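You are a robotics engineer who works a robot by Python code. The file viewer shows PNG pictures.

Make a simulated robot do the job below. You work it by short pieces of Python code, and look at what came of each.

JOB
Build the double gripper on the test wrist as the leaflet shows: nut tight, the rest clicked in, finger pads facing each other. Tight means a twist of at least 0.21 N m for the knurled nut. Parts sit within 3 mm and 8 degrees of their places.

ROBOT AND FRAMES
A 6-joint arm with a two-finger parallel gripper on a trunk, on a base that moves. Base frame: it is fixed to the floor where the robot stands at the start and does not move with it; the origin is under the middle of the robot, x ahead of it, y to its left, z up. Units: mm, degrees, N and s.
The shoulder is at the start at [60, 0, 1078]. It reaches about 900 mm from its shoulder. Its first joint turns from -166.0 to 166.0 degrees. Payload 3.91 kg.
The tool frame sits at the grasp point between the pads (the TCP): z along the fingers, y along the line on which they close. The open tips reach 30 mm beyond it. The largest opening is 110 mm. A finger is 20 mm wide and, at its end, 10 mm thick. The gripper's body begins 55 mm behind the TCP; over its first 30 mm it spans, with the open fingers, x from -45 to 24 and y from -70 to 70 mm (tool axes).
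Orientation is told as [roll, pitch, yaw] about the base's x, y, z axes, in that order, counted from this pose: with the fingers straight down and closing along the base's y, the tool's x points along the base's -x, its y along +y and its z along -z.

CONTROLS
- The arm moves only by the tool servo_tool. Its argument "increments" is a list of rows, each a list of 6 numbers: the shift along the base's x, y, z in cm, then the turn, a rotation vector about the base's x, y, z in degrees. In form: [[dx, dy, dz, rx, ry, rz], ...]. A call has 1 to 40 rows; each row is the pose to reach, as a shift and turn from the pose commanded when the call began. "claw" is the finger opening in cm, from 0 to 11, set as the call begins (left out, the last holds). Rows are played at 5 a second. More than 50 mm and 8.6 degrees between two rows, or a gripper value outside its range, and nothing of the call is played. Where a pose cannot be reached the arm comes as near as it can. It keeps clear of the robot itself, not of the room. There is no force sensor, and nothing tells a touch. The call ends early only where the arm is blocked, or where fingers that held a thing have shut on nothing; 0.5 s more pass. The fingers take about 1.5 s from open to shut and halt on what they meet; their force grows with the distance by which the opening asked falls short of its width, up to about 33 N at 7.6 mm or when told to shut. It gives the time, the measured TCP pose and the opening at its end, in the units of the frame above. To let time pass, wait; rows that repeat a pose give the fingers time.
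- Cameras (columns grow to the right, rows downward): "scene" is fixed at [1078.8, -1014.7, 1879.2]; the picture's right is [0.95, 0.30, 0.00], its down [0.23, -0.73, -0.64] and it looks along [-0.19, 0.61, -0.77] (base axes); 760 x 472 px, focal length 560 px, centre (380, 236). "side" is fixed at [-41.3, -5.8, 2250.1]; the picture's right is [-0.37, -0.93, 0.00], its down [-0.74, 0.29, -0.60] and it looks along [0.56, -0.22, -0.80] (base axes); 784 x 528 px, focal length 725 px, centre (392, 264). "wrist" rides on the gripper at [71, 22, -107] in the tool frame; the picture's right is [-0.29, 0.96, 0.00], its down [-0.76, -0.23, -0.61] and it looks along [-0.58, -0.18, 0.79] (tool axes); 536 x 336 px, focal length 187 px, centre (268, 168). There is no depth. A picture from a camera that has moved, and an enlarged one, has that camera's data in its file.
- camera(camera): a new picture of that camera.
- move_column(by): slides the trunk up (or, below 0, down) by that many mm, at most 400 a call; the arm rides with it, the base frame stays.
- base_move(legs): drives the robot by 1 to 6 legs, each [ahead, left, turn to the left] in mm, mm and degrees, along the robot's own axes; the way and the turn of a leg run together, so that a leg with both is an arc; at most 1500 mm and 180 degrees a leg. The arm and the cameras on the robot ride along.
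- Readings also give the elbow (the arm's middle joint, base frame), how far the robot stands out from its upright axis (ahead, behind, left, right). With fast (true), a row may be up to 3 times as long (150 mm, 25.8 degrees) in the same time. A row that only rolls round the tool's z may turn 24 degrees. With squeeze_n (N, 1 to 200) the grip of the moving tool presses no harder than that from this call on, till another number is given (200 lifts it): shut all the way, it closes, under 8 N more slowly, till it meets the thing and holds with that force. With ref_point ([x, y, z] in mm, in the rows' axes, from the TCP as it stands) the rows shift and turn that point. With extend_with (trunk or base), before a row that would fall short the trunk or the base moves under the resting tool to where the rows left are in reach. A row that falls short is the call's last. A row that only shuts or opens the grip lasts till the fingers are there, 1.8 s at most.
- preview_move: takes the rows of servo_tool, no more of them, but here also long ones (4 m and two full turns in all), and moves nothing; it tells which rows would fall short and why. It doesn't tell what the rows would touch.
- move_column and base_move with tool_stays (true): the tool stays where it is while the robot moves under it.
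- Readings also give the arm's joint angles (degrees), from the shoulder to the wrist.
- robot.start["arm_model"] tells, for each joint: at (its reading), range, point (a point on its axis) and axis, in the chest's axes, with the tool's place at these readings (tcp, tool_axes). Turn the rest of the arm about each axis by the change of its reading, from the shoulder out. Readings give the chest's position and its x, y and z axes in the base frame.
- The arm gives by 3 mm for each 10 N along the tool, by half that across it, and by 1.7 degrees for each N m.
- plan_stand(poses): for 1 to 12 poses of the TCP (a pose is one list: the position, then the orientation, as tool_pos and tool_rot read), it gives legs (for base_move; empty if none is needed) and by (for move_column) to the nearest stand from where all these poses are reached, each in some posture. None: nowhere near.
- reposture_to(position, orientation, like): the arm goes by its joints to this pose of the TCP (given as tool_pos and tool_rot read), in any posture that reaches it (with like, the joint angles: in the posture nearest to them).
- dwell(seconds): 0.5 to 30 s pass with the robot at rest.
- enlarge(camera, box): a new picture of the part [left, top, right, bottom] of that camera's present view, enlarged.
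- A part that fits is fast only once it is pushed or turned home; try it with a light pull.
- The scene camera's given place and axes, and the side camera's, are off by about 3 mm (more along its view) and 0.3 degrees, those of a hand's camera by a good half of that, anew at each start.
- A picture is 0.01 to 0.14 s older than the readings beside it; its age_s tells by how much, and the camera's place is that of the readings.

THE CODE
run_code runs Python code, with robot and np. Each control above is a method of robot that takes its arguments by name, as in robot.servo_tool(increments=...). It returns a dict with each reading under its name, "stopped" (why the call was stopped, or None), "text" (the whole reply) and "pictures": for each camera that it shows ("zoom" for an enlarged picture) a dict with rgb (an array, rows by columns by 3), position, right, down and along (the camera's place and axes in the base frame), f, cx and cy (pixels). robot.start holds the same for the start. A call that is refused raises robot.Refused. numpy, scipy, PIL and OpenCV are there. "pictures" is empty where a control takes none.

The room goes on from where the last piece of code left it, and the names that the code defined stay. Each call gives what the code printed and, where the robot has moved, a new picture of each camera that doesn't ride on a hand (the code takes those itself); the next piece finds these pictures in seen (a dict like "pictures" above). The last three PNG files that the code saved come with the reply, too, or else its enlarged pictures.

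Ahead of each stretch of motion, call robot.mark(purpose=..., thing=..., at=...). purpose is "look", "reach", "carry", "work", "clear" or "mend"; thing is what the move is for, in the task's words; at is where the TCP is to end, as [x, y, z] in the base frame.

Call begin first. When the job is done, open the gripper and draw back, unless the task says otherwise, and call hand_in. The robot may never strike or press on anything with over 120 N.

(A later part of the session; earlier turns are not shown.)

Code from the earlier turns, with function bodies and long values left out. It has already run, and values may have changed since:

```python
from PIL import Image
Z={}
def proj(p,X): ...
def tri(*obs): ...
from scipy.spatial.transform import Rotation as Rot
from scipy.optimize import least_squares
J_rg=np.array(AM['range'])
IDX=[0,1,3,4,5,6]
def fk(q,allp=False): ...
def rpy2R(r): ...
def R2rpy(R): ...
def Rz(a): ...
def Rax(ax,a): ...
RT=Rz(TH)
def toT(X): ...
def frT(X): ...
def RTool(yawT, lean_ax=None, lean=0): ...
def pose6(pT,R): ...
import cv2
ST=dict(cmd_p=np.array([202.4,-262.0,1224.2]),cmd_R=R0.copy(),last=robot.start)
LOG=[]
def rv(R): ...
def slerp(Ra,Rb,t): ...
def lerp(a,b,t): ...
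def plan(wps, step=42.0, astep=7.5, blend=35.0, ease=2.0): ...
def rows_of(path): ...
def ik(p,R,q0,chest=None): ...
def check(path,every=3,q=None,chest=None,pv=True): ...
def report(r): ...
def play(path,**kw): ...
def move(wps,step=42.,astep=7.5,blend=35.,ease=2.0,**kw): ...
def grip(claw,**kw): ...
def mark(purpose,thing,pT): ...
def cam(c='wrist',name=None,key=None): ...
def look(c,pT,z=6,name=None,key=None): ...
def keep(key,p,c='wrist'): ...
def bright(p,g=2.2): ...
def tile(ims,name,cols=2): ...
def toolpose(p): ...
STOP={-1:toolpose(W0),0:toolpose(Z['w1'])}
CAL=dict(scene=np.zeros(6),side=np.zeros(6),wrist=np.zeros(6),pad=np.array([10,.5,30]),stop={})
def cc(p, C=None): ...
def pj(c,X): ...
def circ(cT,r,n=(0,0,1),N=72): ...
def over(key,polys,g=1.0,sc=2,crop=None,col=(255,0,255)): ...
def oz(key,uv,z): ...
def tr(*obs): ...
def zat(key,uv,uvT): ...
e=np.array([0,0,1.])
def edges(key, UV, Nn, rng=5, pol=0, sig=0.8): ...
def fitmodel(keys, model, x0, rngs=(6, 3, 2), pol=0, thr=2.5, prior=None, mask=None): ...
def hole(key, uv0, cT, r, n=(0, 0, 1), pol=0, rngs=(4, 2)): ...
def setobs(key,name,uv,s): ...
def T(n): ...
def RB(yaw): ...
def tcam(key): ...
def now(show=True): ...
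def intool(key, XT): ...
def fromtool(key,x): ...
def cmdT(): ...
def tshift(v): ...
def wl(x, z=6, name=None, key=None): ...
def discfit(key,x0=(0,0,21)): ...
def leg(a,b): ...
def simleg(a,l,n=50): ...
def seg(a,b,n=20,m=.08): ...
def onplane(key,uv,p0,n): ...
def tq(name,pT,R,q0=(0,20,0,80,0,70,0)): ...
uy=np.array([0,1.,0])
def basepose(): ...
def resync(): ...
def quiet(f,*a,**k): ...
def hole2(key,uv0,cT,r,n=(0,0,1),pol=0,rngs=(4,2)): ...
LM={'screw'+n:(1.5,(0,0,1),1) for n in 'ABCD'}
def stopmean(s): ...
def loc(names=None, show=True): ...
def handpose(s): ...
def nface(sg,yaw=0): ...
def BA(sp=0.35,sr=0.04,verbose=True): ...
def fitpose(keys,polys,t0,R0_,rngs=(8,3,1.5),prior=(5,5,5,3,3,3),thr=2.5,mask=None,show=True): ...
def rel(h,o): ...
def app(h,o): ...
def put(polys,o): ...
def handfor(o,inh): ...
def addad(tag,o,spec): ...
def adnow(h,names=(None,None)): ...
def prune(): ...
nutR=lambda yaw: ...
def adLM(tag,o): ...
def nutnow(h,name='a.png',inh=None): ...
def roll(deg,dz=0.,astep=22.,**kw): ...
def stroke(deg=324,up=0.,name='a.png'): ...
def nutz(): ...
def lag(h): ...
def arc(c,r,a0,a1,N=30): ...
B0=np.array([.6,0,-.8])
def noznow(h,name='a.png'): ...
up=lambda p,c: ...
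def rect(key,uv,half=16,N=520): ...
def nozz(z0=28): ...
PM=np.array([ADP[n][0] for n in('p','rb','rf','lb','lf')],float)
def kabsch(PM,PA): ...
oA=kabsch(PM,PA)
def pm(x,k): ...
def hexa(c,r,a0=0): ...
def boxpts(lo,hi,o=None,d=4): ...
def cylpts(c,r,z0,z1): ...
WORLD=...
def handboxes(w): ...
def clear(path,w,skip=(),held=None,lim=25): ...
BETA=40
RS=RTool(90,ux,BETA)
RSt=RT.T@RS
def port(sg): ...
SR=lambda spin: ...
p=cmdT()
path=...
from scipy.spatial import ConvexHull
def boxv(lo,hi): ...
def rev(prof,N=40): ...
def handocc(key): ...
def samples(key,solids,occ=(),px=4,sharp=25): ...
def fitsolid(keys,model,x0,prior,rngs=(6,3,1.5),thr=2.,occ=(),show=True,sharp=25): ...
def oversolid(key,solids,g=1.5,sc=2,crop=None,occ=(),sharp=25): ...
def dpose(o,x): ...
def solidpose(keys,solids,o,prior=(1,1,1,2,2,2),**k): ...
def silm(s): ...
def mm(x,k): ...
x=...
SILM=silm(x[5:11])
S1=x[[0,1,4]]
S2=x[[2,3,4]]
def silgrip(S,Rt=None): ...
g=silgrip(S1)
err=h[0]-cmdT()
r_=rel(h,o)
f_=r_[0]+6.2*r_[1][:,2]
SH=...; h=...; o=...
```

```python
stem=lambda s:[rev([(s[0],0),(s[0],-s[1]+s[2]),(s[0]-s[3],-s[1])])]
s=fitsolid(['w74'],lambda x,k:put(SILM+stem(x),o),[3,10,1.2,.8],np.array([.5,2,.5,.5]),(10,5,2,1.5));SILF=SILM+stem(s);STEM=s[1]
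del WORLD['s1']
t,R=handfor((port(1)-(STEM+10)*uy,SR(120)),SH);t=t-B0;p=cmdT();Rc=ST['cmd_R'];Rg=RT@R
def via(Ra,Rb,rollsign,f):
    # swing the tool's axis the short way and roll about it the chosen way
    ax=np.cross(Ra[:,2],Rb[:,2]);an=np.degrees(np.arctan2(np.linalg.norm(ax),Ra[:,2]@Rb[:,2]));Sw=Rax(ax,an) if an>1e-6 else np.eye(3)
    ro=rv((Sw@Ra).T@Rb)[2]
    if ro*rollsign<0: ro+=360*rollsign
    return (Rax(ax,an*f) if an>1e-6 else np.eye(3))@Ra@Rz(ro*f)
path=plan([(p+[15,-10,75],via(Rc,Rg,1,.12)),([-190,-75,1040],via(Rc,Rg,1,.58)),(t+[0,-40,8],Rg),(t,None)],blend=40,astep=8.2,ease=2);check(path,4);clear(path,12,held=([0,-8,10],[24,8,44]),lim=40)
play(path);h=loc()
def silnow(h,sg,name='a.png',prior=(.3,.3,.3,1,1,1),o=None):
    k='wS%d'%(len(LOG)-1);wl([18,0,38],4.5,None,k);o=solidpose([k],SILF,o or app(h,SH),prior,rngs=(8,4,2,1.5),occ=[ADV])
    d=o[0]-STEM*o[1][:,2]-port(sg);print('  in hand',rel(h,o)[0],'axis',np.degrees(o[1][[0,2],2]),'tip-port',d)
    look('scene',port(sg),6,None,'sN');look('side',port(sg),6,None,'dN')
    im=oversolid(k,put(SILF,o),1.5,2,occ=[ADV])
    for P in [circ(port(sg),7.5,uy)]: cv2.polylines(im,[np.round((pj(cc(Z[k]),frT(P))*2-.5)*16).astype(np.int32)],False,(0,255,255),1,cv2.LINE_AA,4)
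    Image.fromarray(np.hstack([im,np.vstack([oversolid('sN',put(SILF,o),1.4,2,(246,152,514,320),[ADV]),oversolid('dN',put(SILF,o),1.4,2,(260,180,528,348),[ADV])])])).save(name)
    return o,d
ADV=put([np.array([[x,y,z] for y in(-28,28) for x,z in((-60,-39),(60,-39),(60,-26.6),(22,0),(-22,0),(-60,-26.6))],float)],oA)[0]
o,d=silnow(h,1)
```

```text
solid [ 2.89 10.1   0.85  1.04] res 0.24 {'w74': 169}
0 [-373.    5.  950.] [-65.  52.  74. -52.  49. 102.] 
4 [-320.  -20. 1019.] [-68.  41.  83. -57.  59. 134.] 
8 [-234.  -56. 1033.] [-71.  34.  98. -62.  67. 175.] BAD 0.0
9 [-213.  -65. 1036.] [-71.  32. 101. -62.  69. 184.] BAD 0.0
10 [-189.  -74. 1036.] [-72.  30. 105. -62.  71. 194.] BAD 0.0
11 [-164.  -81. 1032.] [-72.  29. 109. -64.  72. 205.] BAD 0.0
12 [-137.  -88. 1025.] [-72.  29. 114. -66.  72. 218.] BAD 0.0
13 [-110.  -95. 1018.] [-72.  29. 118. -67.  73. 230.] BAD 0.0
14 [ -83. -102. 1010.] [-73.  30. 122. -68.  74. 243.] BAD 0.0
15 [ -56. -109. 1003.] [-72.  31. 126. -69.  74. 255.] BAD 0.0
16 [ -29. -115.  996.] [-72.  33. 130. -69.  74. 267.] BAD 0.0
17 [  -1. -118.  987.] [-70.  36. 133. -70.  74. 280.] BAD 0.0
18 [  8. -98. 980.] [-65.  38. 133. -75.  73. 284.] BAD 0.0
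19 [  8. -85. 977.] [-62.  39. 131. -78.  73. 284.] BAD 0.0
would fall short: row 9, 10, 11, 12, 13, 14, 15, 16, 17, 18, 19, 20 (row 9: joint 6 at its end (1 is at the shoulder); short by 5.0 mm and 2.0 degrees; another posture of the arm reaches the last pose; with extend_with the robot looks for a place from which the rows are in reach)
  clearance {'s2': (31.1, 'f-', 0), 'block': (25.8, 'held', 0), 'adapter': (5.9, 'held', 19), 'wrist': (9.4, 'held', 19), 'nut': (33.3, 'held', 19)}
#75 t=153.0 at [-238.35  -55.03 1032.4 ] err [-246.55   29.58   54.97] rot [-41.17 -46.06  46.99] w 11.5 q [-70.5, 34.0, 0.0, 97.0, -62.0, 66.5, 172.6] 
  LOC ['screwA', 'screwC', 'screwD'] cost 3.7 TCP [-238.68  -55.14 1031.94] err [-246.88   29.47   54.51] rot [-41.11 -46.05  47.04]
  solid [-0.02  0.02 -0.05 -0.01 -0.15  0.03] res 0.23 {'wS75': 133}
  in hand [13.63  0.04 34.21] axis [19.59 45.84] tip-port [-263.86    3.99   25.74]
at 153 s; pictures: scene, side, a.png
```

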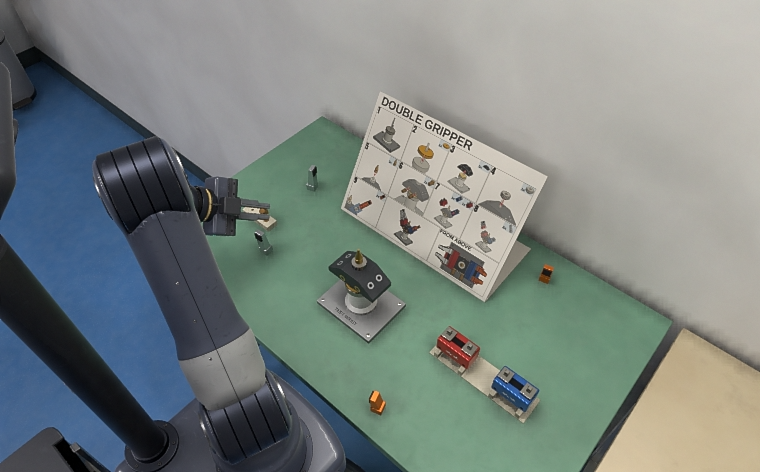

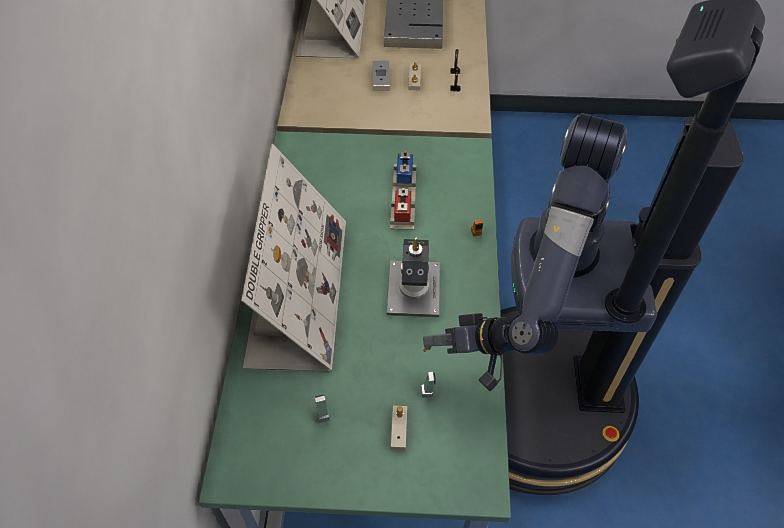

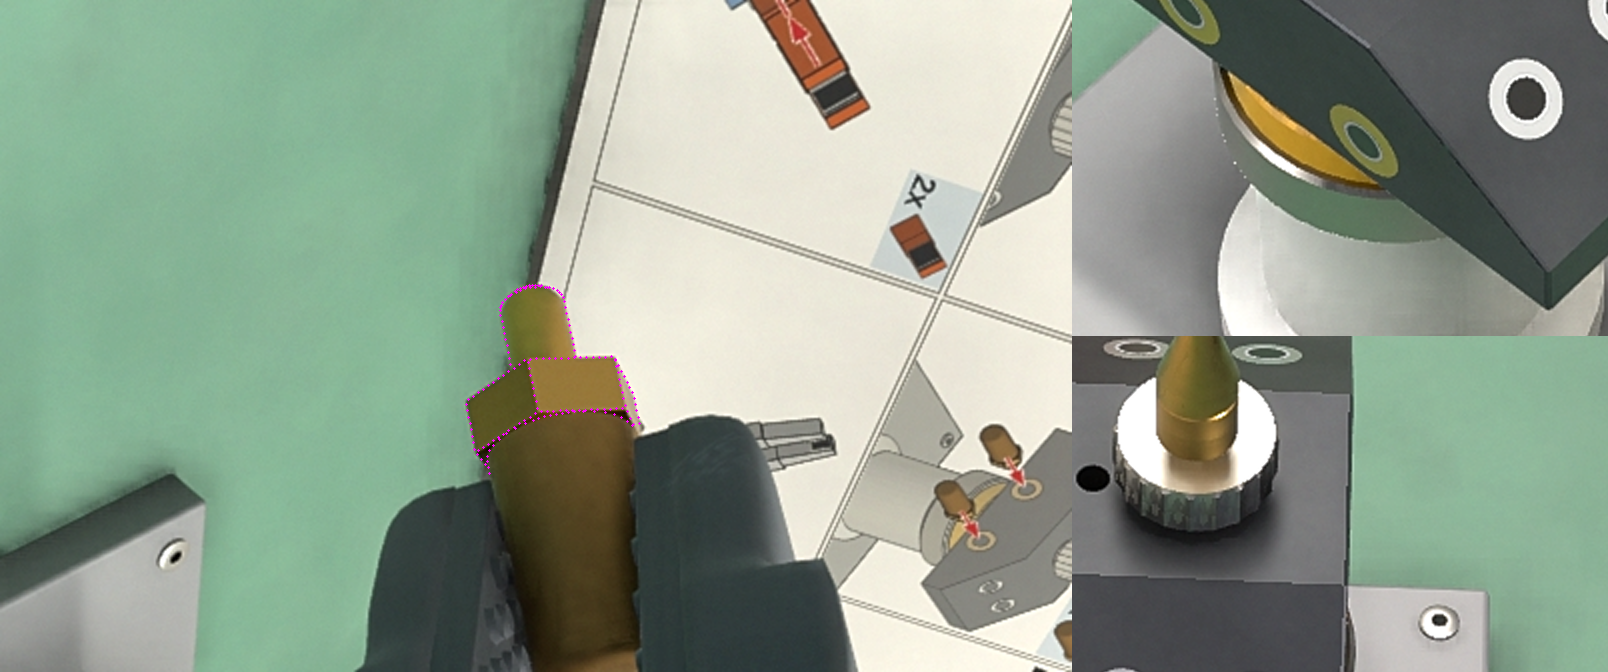

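```python
print(ST['last']['text'].split('\n')[-2:],[k for k in ST['last']])
resync();ST['cmd_p']=ST['cmd_p']*0+frT(h[0]);ST['cmd_R']=RT@h[1]
def check(path,every=3,q=None,chest=None,pv=True):
    if q is None: q=np.array(ST['last']['joint angles'])
    nb=0
    for i,(p,R) in enumerate(path):
        q,er=ik(p,R,q,chest);bad=np.any((q<J_rg[:,0]-1e-6)|(q>J_rg[:,1]+1e-6)) or er>.5;nb+=bad
        if i%every==0 or i==len(path)-1 or bad: print(i,np.round(toT(p)),np.round(q[IDX]),'BAD %.1f'%er if bad else '')
    if pv:
        tx=robot.preview_move(increments=rows_of(path[:40]))['text'];print(tx)
        if nb or not tx.startswith('every row is in reach'): raise RuntimeError('path not in reach')
    return q
def play(path,**kw):
    for i in range(0,len(path),40):
        seg=path[i:i+40]
        r=robot.servo_tool(increments=rows_of(seg),**kw)
        ST['cmd_p'],ST['cmd_R']=seg[-1][0].copy(),seg[-1][1].copy()
        report(r)
        if r['stopped'] or 'short' in r['text']: print(r['text']);raise RuntimeError('stopped')
    return r
def clear(path,w,skip=(),held=None,lim=25,need=2.):
    B=handboxes(w);best={}
    if held is not None: B['held']=held
    for i,(p,R) in enumerate(path):
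        t=toT(p);Rt=RT.T@R
        for n,P in WORLD.items():
            if n in skip: continue
            X=(P-t)@Rt
            for b,(lo,hi) in B.items():
                d=np.linalg.norm(np.maximum(0,np.maximum(np.array(lo)-X,X-np.array(hi))),axis=1).min()
                if d<best.get(n,(lim,))[0]: best[n]=(round(float(d),1),b,i)
    print('  clearance',best)
    if best and min(v[0] for v in best.values())<need: raise RuntimeError('too close')
look('scene',o[0],6,None,'s75');look('side',o[0],6,None,'d75');look('wrist',port(0),6,None,'w75p')
o2=solidpose(['s75','d75'],SILF,o,(1,1,1,.01,.01,.01),rngs=(3,2,1.5));print(rel(h,o2)[0],rel(h,o)[0])
tile([oversolid('s75',put(SILF,o2),1.3,4,(320,176,440,296)),oversolid('d75',put(SILF,o2),1.3,4,(332,204,452,324))],'a.png')
t,R=handfor((port(1)-(STEM+10)*uy,SR(120)),SH);p=cmdT();Rc=ST['cmd_R'];Rg=RT@R;pe=t+[0,-40,8]
path=plan([(p+(pe-p)*.35+[0,-10,10],via(Rc,Rg,-1,.36)),(p+(pe-p)*.7+[0,-5,8],via(Rc,Rg,-1,.72)),(pe,Rg),(t,None)],blend=30,astep=8.4,ease=2);check(path,4);clear(path,12,held=([0,-8,10],[24,8,44]),lim=40)
```

```text
['chest position: [764.9, -818.9, 1077.8]', 'chest axes: [[0.4089, 0.9126, -0.0001], [-0.9126, 0.4089, -0.0014], [-0.0012, 0.0007, 1.0]]'] ['stopped', 'text', 'time_s', 'tool_pos', 'tool_rot', 'gripper_width', 'joint angles', 'elbow', 'out of reach, approached as far as the arm can', "joints allow a turn about the tool's z of", 'trunk travel left (down, up)', 'robot x, y, heading', 'stands out', 'chest position', 'chest axes', 'pictures']
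  solid [ 0.42  0.17  0.13  0.   -0.   -0.  ] res 0.23 {'s75': 39, 'd75': 45}
[13.19  0.01 34.38] [13.63  0.04 34.21]
0 [-236.  -56. 1032.] [-71.  34.  97. -62.  67. 170.] 
4 [-211.  -66. 1030.] [-71.  32. 101. -61.  68. 141.] 
8 [-183.  -77. 1028.] [-72.  31. 105. -62.  70. 111.] 
12 [-155.  -87. 1025.] [-72.  30. 110. -63.  72.  82.] 
16 [-127.  -95. 1020.] [-72.  29. 115. -63.  73.  52.] 
20 [ -99. -101. 1014.] [-72.  29. 118. -64.  74.  23.] 
24 [ -70. -108. 1007.] [-72.  30. 123. -65.  74.  -5.] 
28 [ -41. -114.  999.] [-72.  31. 127. -67.  74. -33.] 
32 [ -10. -120.  990.] [-71.  34. 132. -68.  74. -60.] 
36 [  9. -85. 977.] [-62.  39. 131. -78.  73. -76.] 
would fall short: row 23 (row 23: joint 6 at its end (1 is at the shoulder); short by 6.0 mm and 191.0 degrees; another posture of the arm reaches the last pose; with extend_with the robot looks for a place from which the rows are in reach)
Traceback (most recent call last):
  File "code70", line 39, in <module>
    path=plan([(p+(pe-p)*.35+[0,-10,10],via(Rc,Rg,-1,.36)),(p+(pe-p)*.7+[0,-5,8],via(Rc,Rg,-1,.72)),(pe,Rg),(t,None)],blend=30,astep=8.4,ease=2);check(path,4);clear(path,12,held=([0,-8,10],[24,8,44]),lim=40)
                                                                                                                                                 ~~~~~^^^^^^^^
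  File "code70", line 12, in check
    if nb or not tx.startswith('every row is in reach'): raise RuntimeError('path not in reach')
                                                         ^^^^^^^^^^^^^^^^^^^^^^^^^^^^^^^^^^^^^^^
RuntimeError: path not in reach
at 153 s; pictures: scene, side, a.png
```

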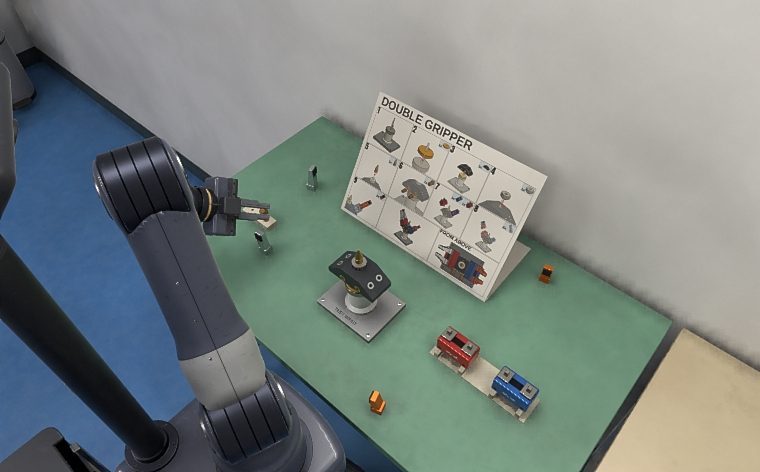

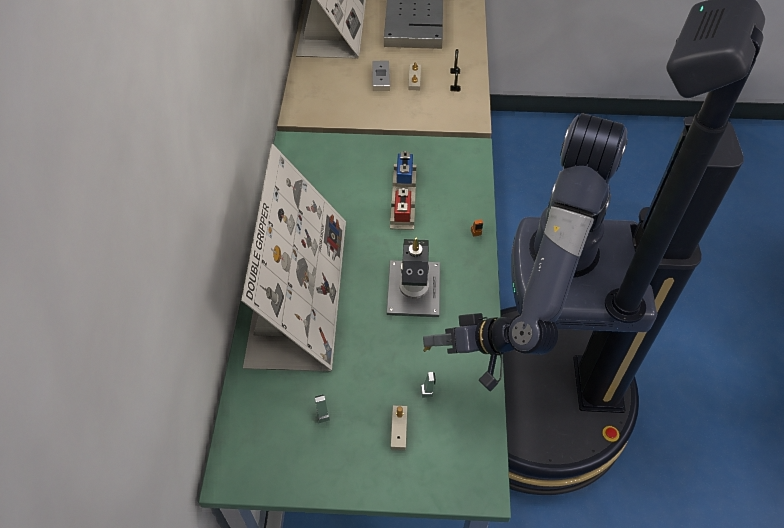

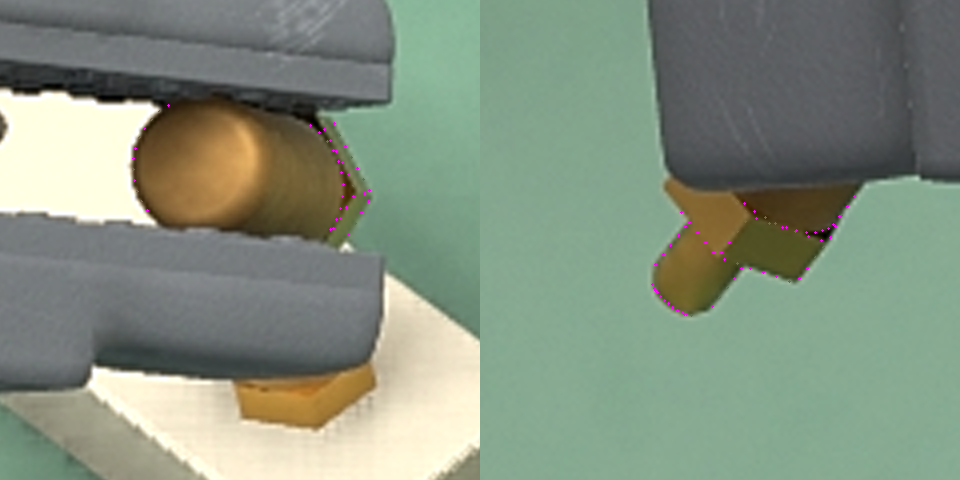

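```python
print(ST['last']['out of reach, approached as far as the arm can'])
def rows_of(path):
    out=[];prev=np.zeros(3)
    for p,R in path:
        v=rv(R@ST['cmd_R'].T);n=np.linalg.norm(v)
        if n>1e-6:
            v2=v-360*v/n
            if np.linalg.norm(v2-prev)<np.linalg.norm(v-prev): v=v2
        prev=v;out.append([float(x) for x in list((p-ST['cmd_p'])/10)+list(v)])
    return out
_play=play
def play(path,**kw):
    r=_play(path,**kw)
    if 'out of reach' in r['text']: print(r['text']);raise RuntimeError('fell short')
    return r
t,R=handfor((port(1)-(STEM+16)*uy,SR(120)),SH);pe=t+[0,-34,8]
path=plan([(p+(pe-p)*.35+[0,-10,10],via(Rc,Rg,-1,.36)),(p+(pe-p)*.7+[0,-5,8],via(Rc,Rg,-1,.72)),(pe,Rg),(t,None)],blend=30,astep=8.3,ease=2);check(path,9);clear(path,12,held=([0,-8,10],[24,8,44]),lim=40)
rw=np.array(rows_of(path));print(np.linalg.norm(np.diff(rw[:,3:],axis=0),axis=1).max())
mark('mend','first silencer',t)
play(path);h=loc();o,d=silnow(h,1)
```

```text
row 9 (row 9: joint 6 at its end (1 is at the shoulder); short by 5.0 mm and 2.0 degrees)
0 [-236.  -56. 1032.] [-71.  34.  97. -62.  67. 170.] 
9 [-176.  -80. 1027.] [-72.  31. 107. -62.  71. 104.] 
18 [-113.  -98. 1017.] [-72.  29. 116. -63.  73.  38.] 
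27 [ -49. -112. 1002.] [-72.  31. 126. -66.  74. -26.] 
36 [  9. -91. 977.] [-63.  39. 132. -77.  73. -76.] 
every row is in reach
  clearance {'adapter': (11.9, 'held', 36), 'wrist': (13.1, 'held', 36), 'nut': (38.1, 'held', 36)}
12.270635160521055
#76 t=160.8 at [  9.46 -87.82 979.8 ] err [0.66 2.79 3.17] rot [-0.17  0.27 -0.05] w 11.5 q [-62.4, 38.0, 0.0, 131.9, -77.7, 72.4, -76.5] 
  LOC ['screwA', 'screwD', 'A1lf'] cost 3.2 TCP [  9.57 -89.07 978.42] err [0.77 1.54 1.8 ] rot [-0.2   0.26 -0.1 ]
  solid [-0.03  0.01  0.04 -0.31 -0.21 -0.29] res 0.24 {'wS76': 133}
  in hand [13.63  0.07 34.15] axis [-0.54  0.54] tip-port [  0.86 -14.49   1.57]
at 161 s; pictures: scene, side, a.png
```

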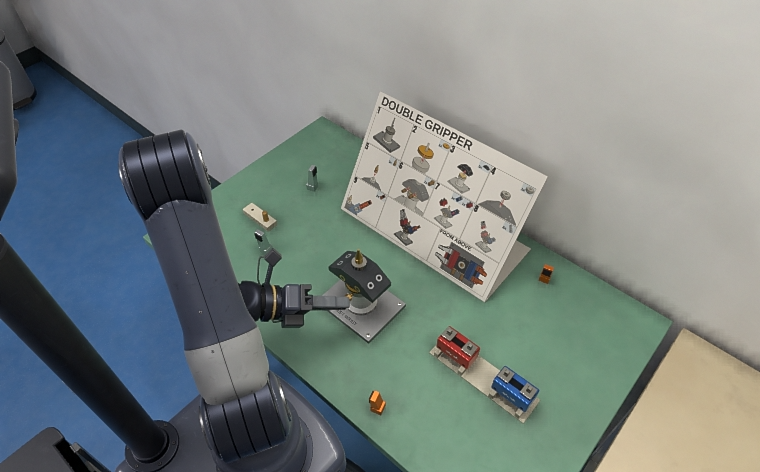

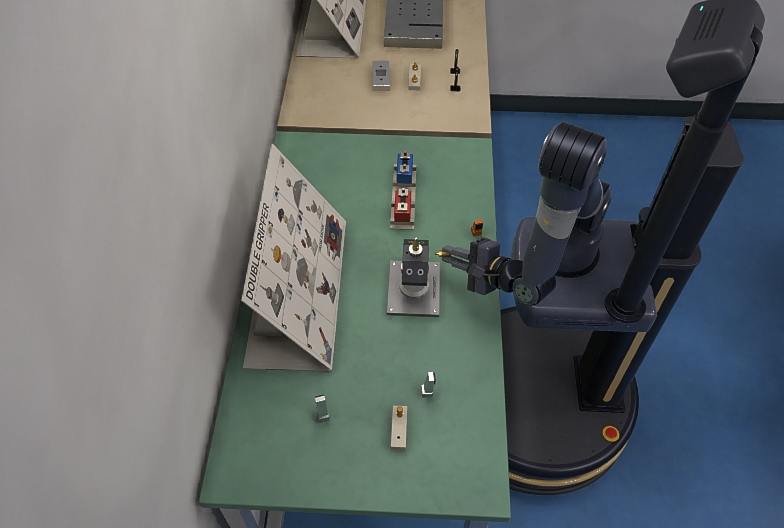

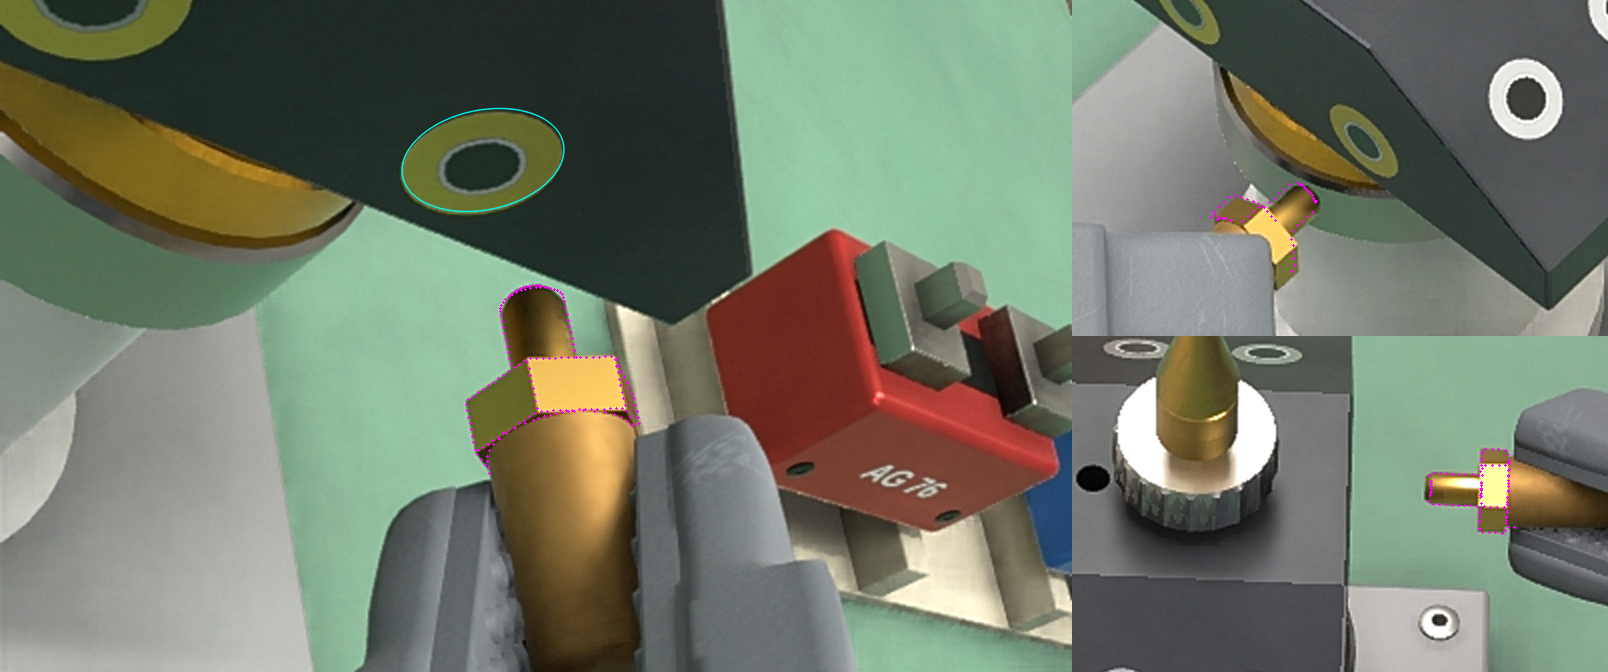

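```python
Z['s76']=Z['sN'];Z['d76']=Z['dN'];look('wrist',port(-1),6,None,'w76l');look('wrist',port(1),6,None,'w76r')
for n,sg,ks in(('portR',1,['w76r','s76','s56']),('portL',-1,['w76l','s76','s56'])):
    for k in ks: setobs(k,n,hole(k,None,port(sg),7.5,uy,-1,(3,1.5)),.4)
prune();BA(sr=.06,verbose=['portR','portL','stud_top'])
oA=kabsch(PM,np.array([T('A1'+n) for n in('p','rb','rf','lb','lf')]));SU=T('stud_top')
print([(T(n)-oA[0])@oA[1] for n in('portR','portL')])
def port(sg): return T('portR' if sg>0 else 'portL')
LM['portR']=LM['portL']=(7.5,uy,-1)
h=loc()
def silnow(h,sg,name='a.png',prior=(.5,.5,.5,1,1,1),o=None,rngs=(4,2,1.5)):
    k='wS%d'%(len(LOG)-1);wl([18,0,38],4.5,None,k);look('scene',port(sg),6,None,'sN');look('side',port(sg),6,None,'dN')
    o=solidpose([k,'sN','dN'],SILF,o or app(h,SH),prior,rngs=rngs,occ=[ADV])
    d=o[0]-STEM*o[1][:,2]-port(sg);print('  in hand',rel(h,o)[0],'axis',np.degrees(o[1][[0,2],2]),'tip-port',d)
    im=oversolid(k,put(SILF,o),1.5,2,occ=[ADV])
    Image.fromarray(np.hstack([im[:,200:900],np.vstack([oversolid('sN',put(SILF,o),1.4,2,(246,152,514,320),[ADV]),oversolid('dN',put(SILF,o),1.4,2,(260,180,528,348),[ADV])])])).save(name)
    return o,d
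o,d=silnow(h,1);SH=rel(h,o)
move([(cmdT()-d-2.2*uy,None)],step=6);h=loc();o,d=silnow(h,1)
```

```text
hole w76r [265.01 172.64   7.5 ] res 0.13 73
  hole s76 [391.97 222.54   7.5 ] res 0.03 73
  hole s56 [374.89 344.63   7.49] res 0.03 73
  hole w76l [264.06 174.92   7.49] res 0.14 73
  hole s76 [303.28 156.15   7.49] res 0.02 73
  hole s56 [286.24 278.23   7.48] res 0.02 73
cost 190.7917307819776 dof 489
scene [-1.13  2.86  0.9  -0.11 -0.13  0.24] +- [0.52 0.7  0.61 0.03 0.03 0.02]
side [-1.27  1.71  0.25  0.   -0.03 -0.1 ] +- [0.85 0.89 0.74 0.03 0.03 0.02]
wrist [ 0.45  0.46  0.7  -0.13 -0.04  0.13] +- [0.07 0.14 0.21 0.02 0.02 0.02]
pad [ 9.75  0.88 29.88] +- [0.09 0.11 0.24]
stop rms [0.4  0.26 0.34 0.03 0.03 0.04]
portL [-20.69 -29.84 970.55] +- [0.11 0.11 0.23]
portR [ 19.28 -29.94 970.54] +- [0.12 0.11 0.24]
stud_top [  -0.56   -1.12 1026.23] +- [0.09 0.08 0.23]
[array([ 19.99, -28.2 , -27.74]), array([-19.98, -28.21, -27.7 ])]
  LOC ['screwA', 'screwD', 'A1lf', 'portR', 'portL'] cost 1.4 TCP [  9.71 -88.98 978.5 ] err [0.91 1.63 1.88] rot [-0.2   0.25 -0.09]
  solid [ 0.4   0.25 -0.32 -0.08 -0.2  -0.08] res 0.26 {'wS76': 131, 'sN': 34, 'dN': 67}
  in hand [13.37 -0.02 34.69] axis [-0.32  0.29] tip-port [  1.3  -13.95   1.46]
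#77 t=162.0 at [  7.38 -78.55 976.5 ] err [-0.11  0.3   1.33] rot [-0.17  0.4   0.08] w 11.5 q [-60.4, 38.5, 0.0, 130.6, -79.5, 72.2, -77.3] 
  LOC ['screwA', 'screwD', 'A1lf', 'portL'] cost 4.9 TCP [  7.25 -78.33 977.09] err [-0.25  0.53  1.92] rot [-0.14  0.37  0.01]
  solid [ 0.   -0.01  0.05  0.34 -0.25 -0.13] res 0.26 {'wS77': 130, 'sN': 28, 'dN': 69}
  in hand [13.38  0.02 34.67] axis [-0.35 -0.1 ] tip-port [-1.23 -3.29  0.18]
at 162 s; pictures: scene, side, a.png
```

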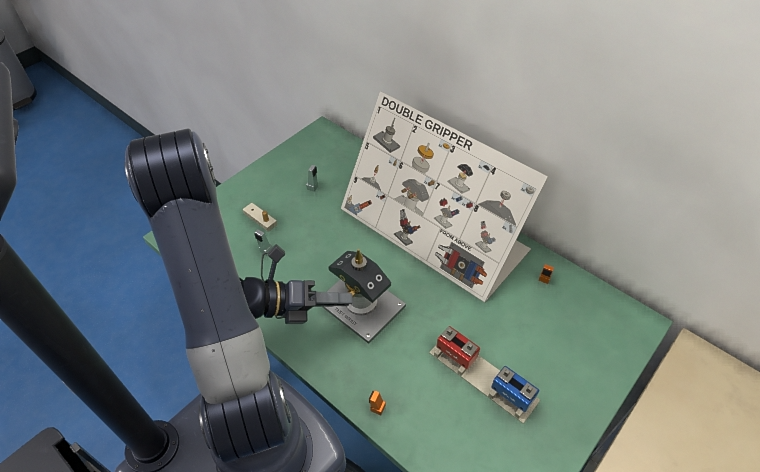

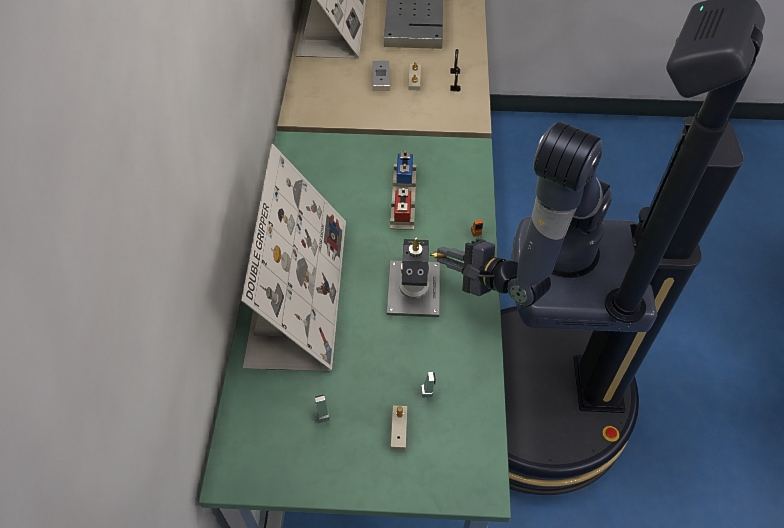

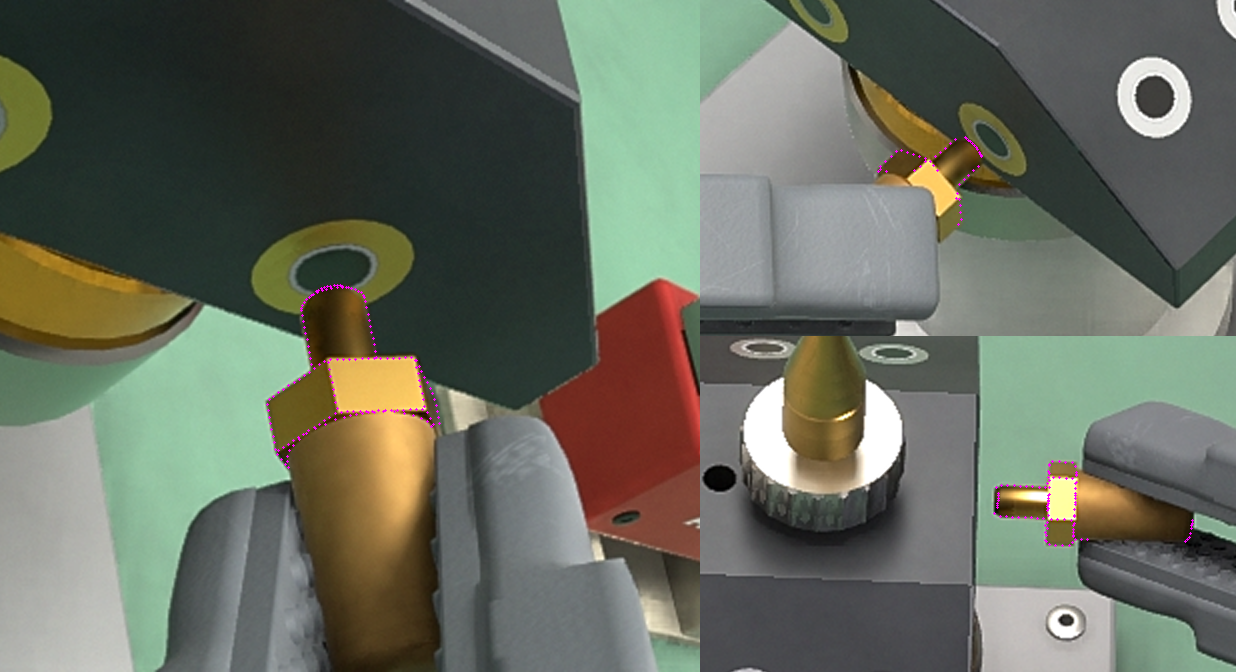

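```python
move([(cmdT()-d*[.8,1,.8]-1.2*uy,None)],step=4);h=loc();o,d=silnow(h,1,'a.png')
if np.hypot(d[0],d[2])<.8:
    mark('work','first silencer',h[0]+(STEM-d[1])*uy)
    p=cmdT()-d*[.7,0,.7]
    move([(p+.4*uy,None),(p+(9-d[1])*uy,None)],step=3,blend=.2);h=loc();o,d=silnow(h,1,'b.png')
```

```text
#78 t=162.6 at [  9.51 -74.97 976.3 ] err [1.03 1.8  1.27] rot [-0.1   0.34  0.05] w 11.5 q [-59.7, 38.7, 0.0, 130.6, -80.0, 72.1, -77.1] 
  LOC ['screwA', 'screwD', 'A1lf', 'portL'] cost 9.5 TCP [  8.65 -76.23 976.49] err [0.18 0.54 1.47] rot [-0.15  0.36 -0.05]
  solid [-0.05 -0.04  0.09  0.1  -0.3   0.04] res 0.25 {'wS78': 131, 'sN': 28, 'dN': 69}
  in hand [13.41  0.02 34.6 ] axis [-0.24  0.15] tip-port [ 0.15 -1.23 -0.43]
#79 t=163.9 at [  8.4  -66.15 978.  ] err [0.02 0.38 2.68] rot [-0.23  0.47 -0.08] w 11.5 q [-57.9, 38.6, 0.0, 129.8, -81.5, 71.8, -78.2] 
  LOC ['screwA', 'screwD', 'A1lb', 'A1lf', 'portL'] cost 11.0 TCP [  8.32 -67.24 977.34] err [-0.06 -0.71  2.01] rot [-0.23  0.37 -0.09]
  solid [-0.07 -0.05  0.06  0.25 -0.11  0.25] res 0.24 {'wS79': 89, 'sN': 15, 'dN': 55}
  in hand [13.41 -0.01 34.6 ] axis [-0.06  0.07] tip-port [-0.22  7.73  0.36]
at 164 s; pictures: scene, side, a.png, b.png
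```

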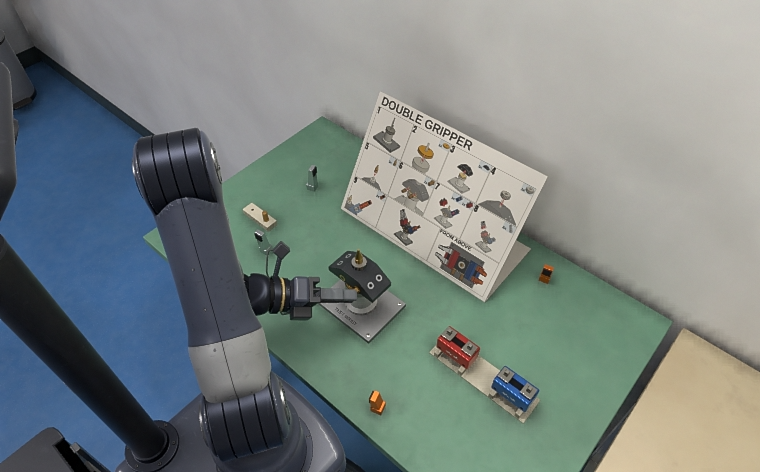

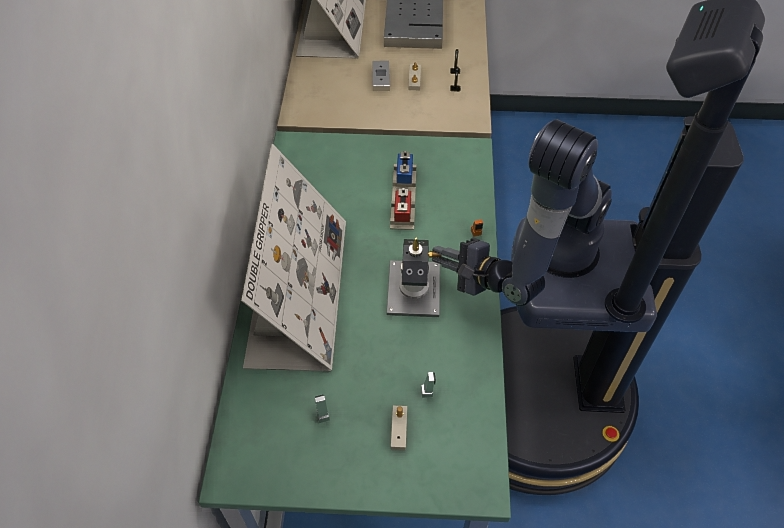

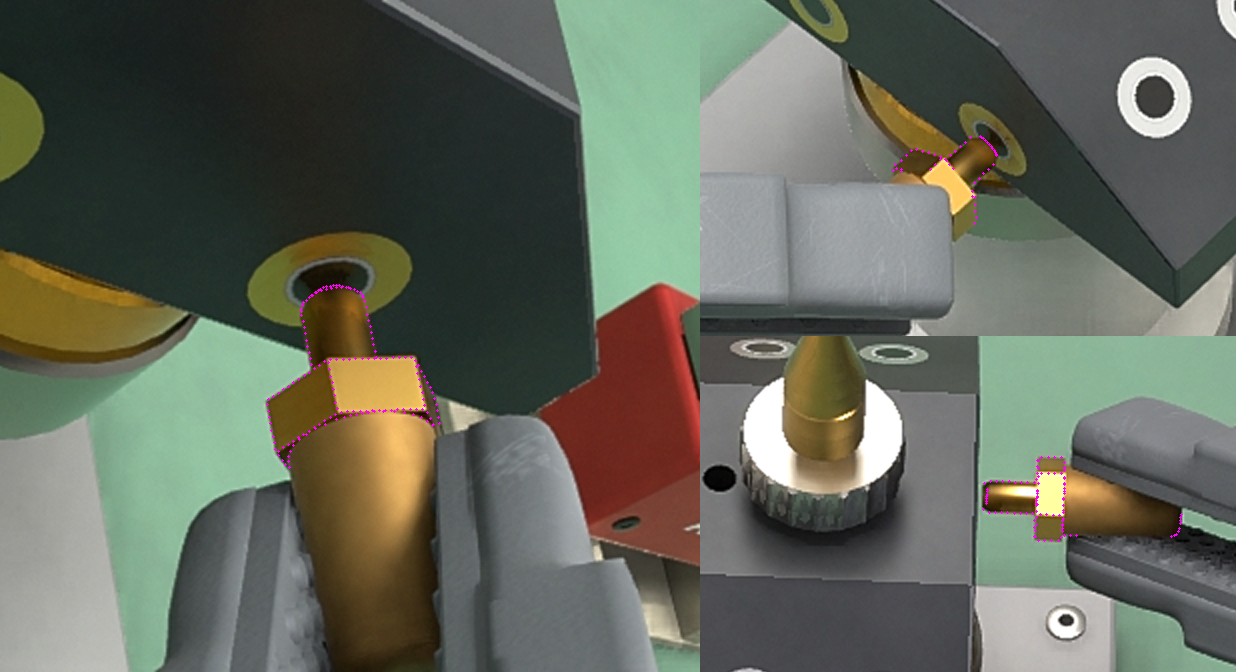

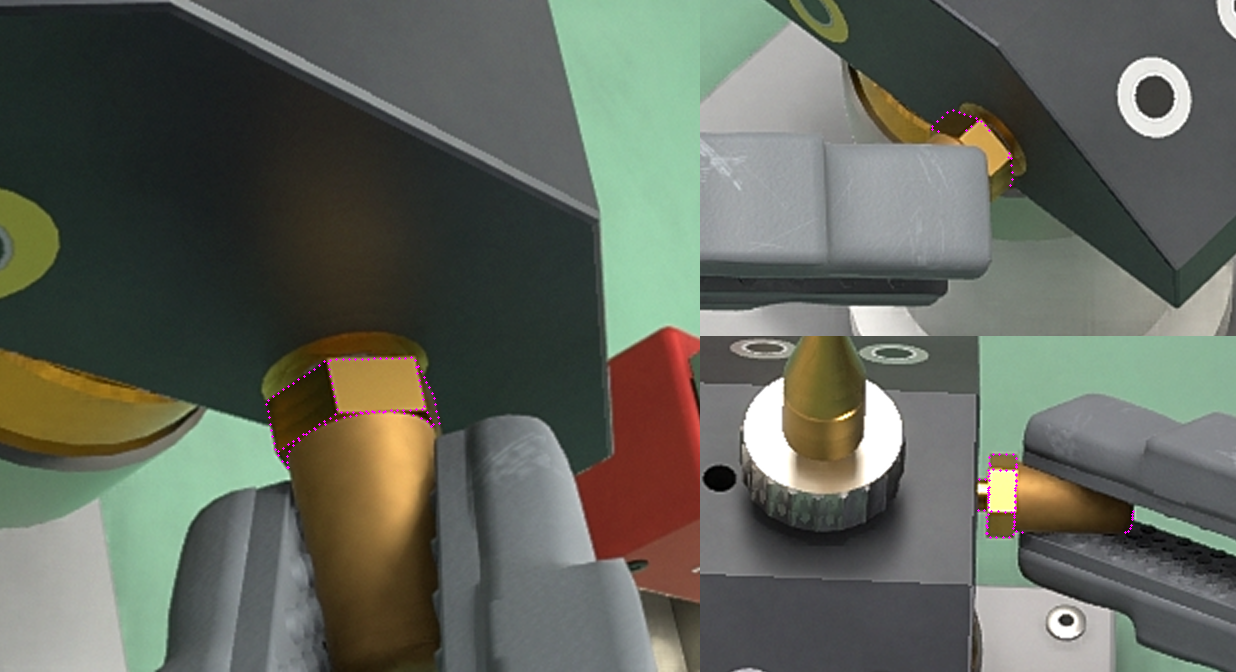

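```python
def comp(F):
    z=(RT.T@ST['cmd_R'])[:,2];F=np.array(F,float);return .15*F+.15*z*(z@F)
B1=np.array([.2,.7,1.7])
seat=h[0]-d+STEM*uy
move([(seat-B1+comp(19*uy),None)],step=2.5);h=loc();o,d=silnow(h,1,'a.png',o=(port(1),o[1]),rngs=(8,4,2,1.5))
```

```text
#80 t=165.0 at [  8.9  -63.85 976.5 ] err [-0.66 -2.76  1.93] rot [-0.1   0.48  0.08] w 11.5 q [-57.2, 38.7, 0.0, 129.7, -82.4, 71.6, -78.0] 
  LOC ['screwA', 'screwD', 'A1lb', 'A1lf', 'portL'] cost 4.7 TCP [  8.6  -65.06 976.97] err [-0.96 -3.97  2.39] rot [-0.12  0.44  0.08]
  solid [-0.09 -0.15  0.06  0.47 -0.12  0.41] res 0.24 {'wS80': 89, 'sN': 15, 'dN': 38}
  in hand [13.42 -0.01 34.57] axis [ 0.34 -0.4 ] tip-port [-0.15  9.95  0.14]
at 165 s; pictures: scene, side, a.png
```

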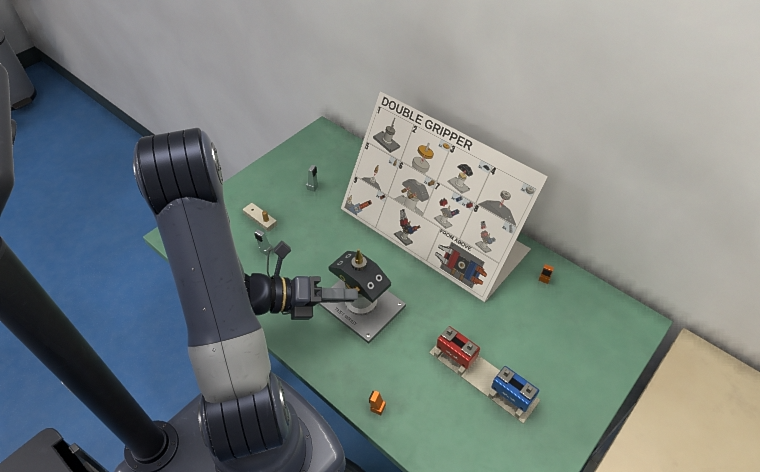

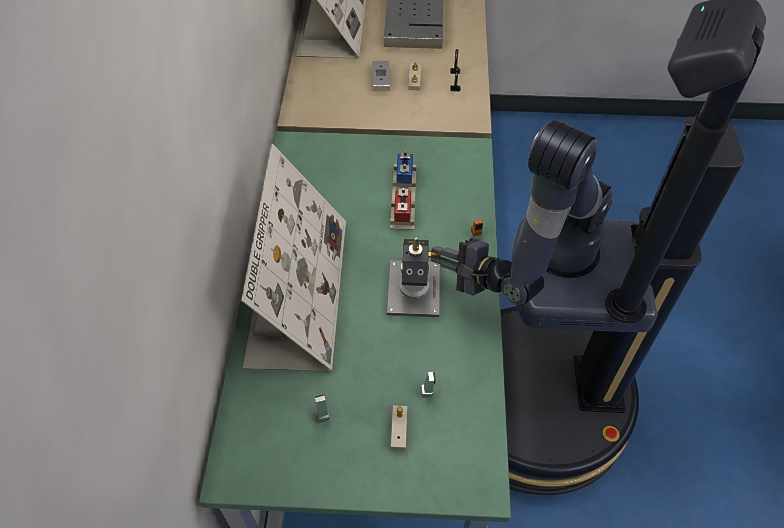

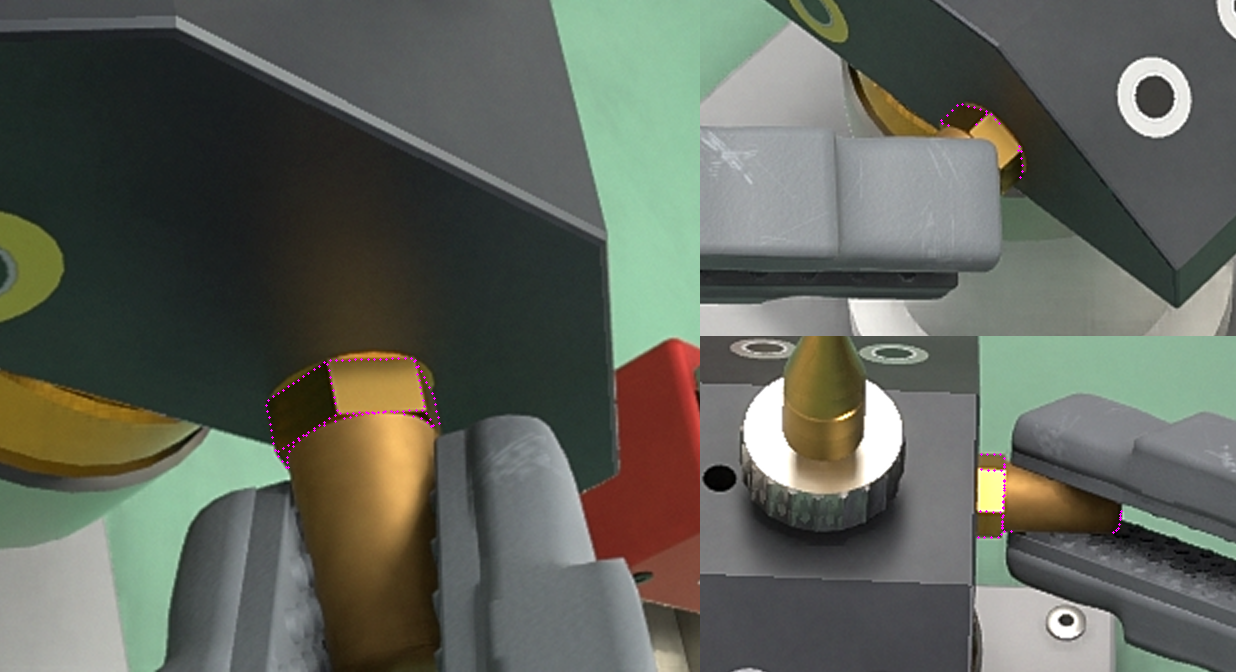

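```python
seat=h[0].copy()
move([(seat-B1+comp(-7*uy),None)],step=4);h=loc();o,d=silnow(h,1,'a.png',o=(port(1),o[1]),rngs=(8,4,2,1.5))
WORLD['silR']=np.concatenate(put(SILM,o)+[circ(port(1)-k*uy,6.5,uy,16) for k in range(0,27,3)])
for az in(90,210):
    R2=RTool(az,Rz(az)@uy,-BETA);R2t=RT.T@R2;g=silgrip(S2,R2t)
    print(az,np.linalg.norm(rv(R2@ST['cmd_R'].T)),ik(frT(g),R2,[-40,40,0,80,0,60,0])[0]);clear([(frT(g-R2t[:,2]*k),R2) for k in(0,10,30,60)],24,['s2'],lim=40)
zt=(RT.T@ST['cmd_R'])[:,2];p=cmdT();Rc=ST['cmd_R']
path=plan([(p-zt*30-20*uy+8*e,None),([-140,-80,1050],slerp(Rc,R2,.5)),(g-R2t[:,2]*70+45*e,R2),(g-R2t[:,2]*28,None)],blend=28);check(path,2);clear(path,25,lim=50)
```

```text
#81 t=166.0 at [  8.9  -63.85 976.5 ] err [0.95 3.56 0.97] rot [-0.17  0.4   0.08] w 11.5 q [-57.7, 38.7, 0.0, 129.7, -81.9, 71.8, -78.0] 
  LOC ['screwA', 'screwD', 'A1lb', 'A1lf', 'portL'] cost 6.5 TCP [  8.58 -65.05 976.99] err [0.63 2.36 1.46] rot [-0.14  0.42  0.05]
  solid [-0.11 -0.13  0.09  0.32 -0.    0.19] res 0.24 {'wS81': 89, 'sN': 15, 'dN': 36}
  in hand [13.46 -0.   34.57] axis [ 0.54 -0.73] tip-port [-0.2   9.97  0.22]
90 139.00017200178124 [-62.17  51.21   0.    84.01 -60.2   40.95 108.25]
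  clearance {'g1': (7.2, 'body', 0), 'block': (7.3, 'f+', 0), 'table': (22.1, 'f+', 0)}
210 137.93377018633137 [ -34.4    56.76    0.     71.78   48.48   58.91 -114.52]
  clearance {'g1': (21.5, 'body', 0), 'block': (7.1, 'f+', 0), 'table': (22.1, 'f-', 0)}
0 [  3. -79. 981.] [-62.  38. 130. -78.  73. -78.] 
2 [ -26. -106. 1000.] [-67.  30. 125. -63.  74. -88.] 
4 [ -54. -100. 1013.] [-63.  26. 117. -51.  74. -96.] 
6 [ -82.  -93. 1025.] [ -59.   24.  108.  -39.   75. -102.] 
8 [-110.  -87. 1037.] [ -54.   24.  100.  -27.   76. -106.] 
10 [-139.  -77. 1046.] [ -49.   25.   93.  -15.   78. -107.] 
12 [-168.  -54. 1042.] [ -44.   28.   86.   -3.   77. -108.] 
14 [-197.  -27. 1033.] [ -39.   33.   81.    9.   76. -109.] 
16 [-226.   -0. 1025.] [ -35.   38.   76.   21.   74. -109.] 
18 [-255.   27. 1016.] [ -31.   43.   72.   34.   72. -108.] 
20 [-288.   40.  972.] [ -31.   50.   72.   45.   66. -111.] 
22 [-300.   33.  933.] [ -32.   54.   72.   47.   62. -114.] 
every row is in reach
  clearance {'adapter': (20.4, 'f+', 0), 'wrist': (17.8, 'f-', 0), 'nut': (40.6, 'f+', 0), 'silR': (5.7, 'f-', 0), 'g1': (34.2, 'f+2', 22), 's2': (11.6, 'f+', 22), 'block': (28.6, 'f+', 22), 'table': (43.6, 'f-', 22)}
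at 166 s; pictures: scene, side, a.png
```

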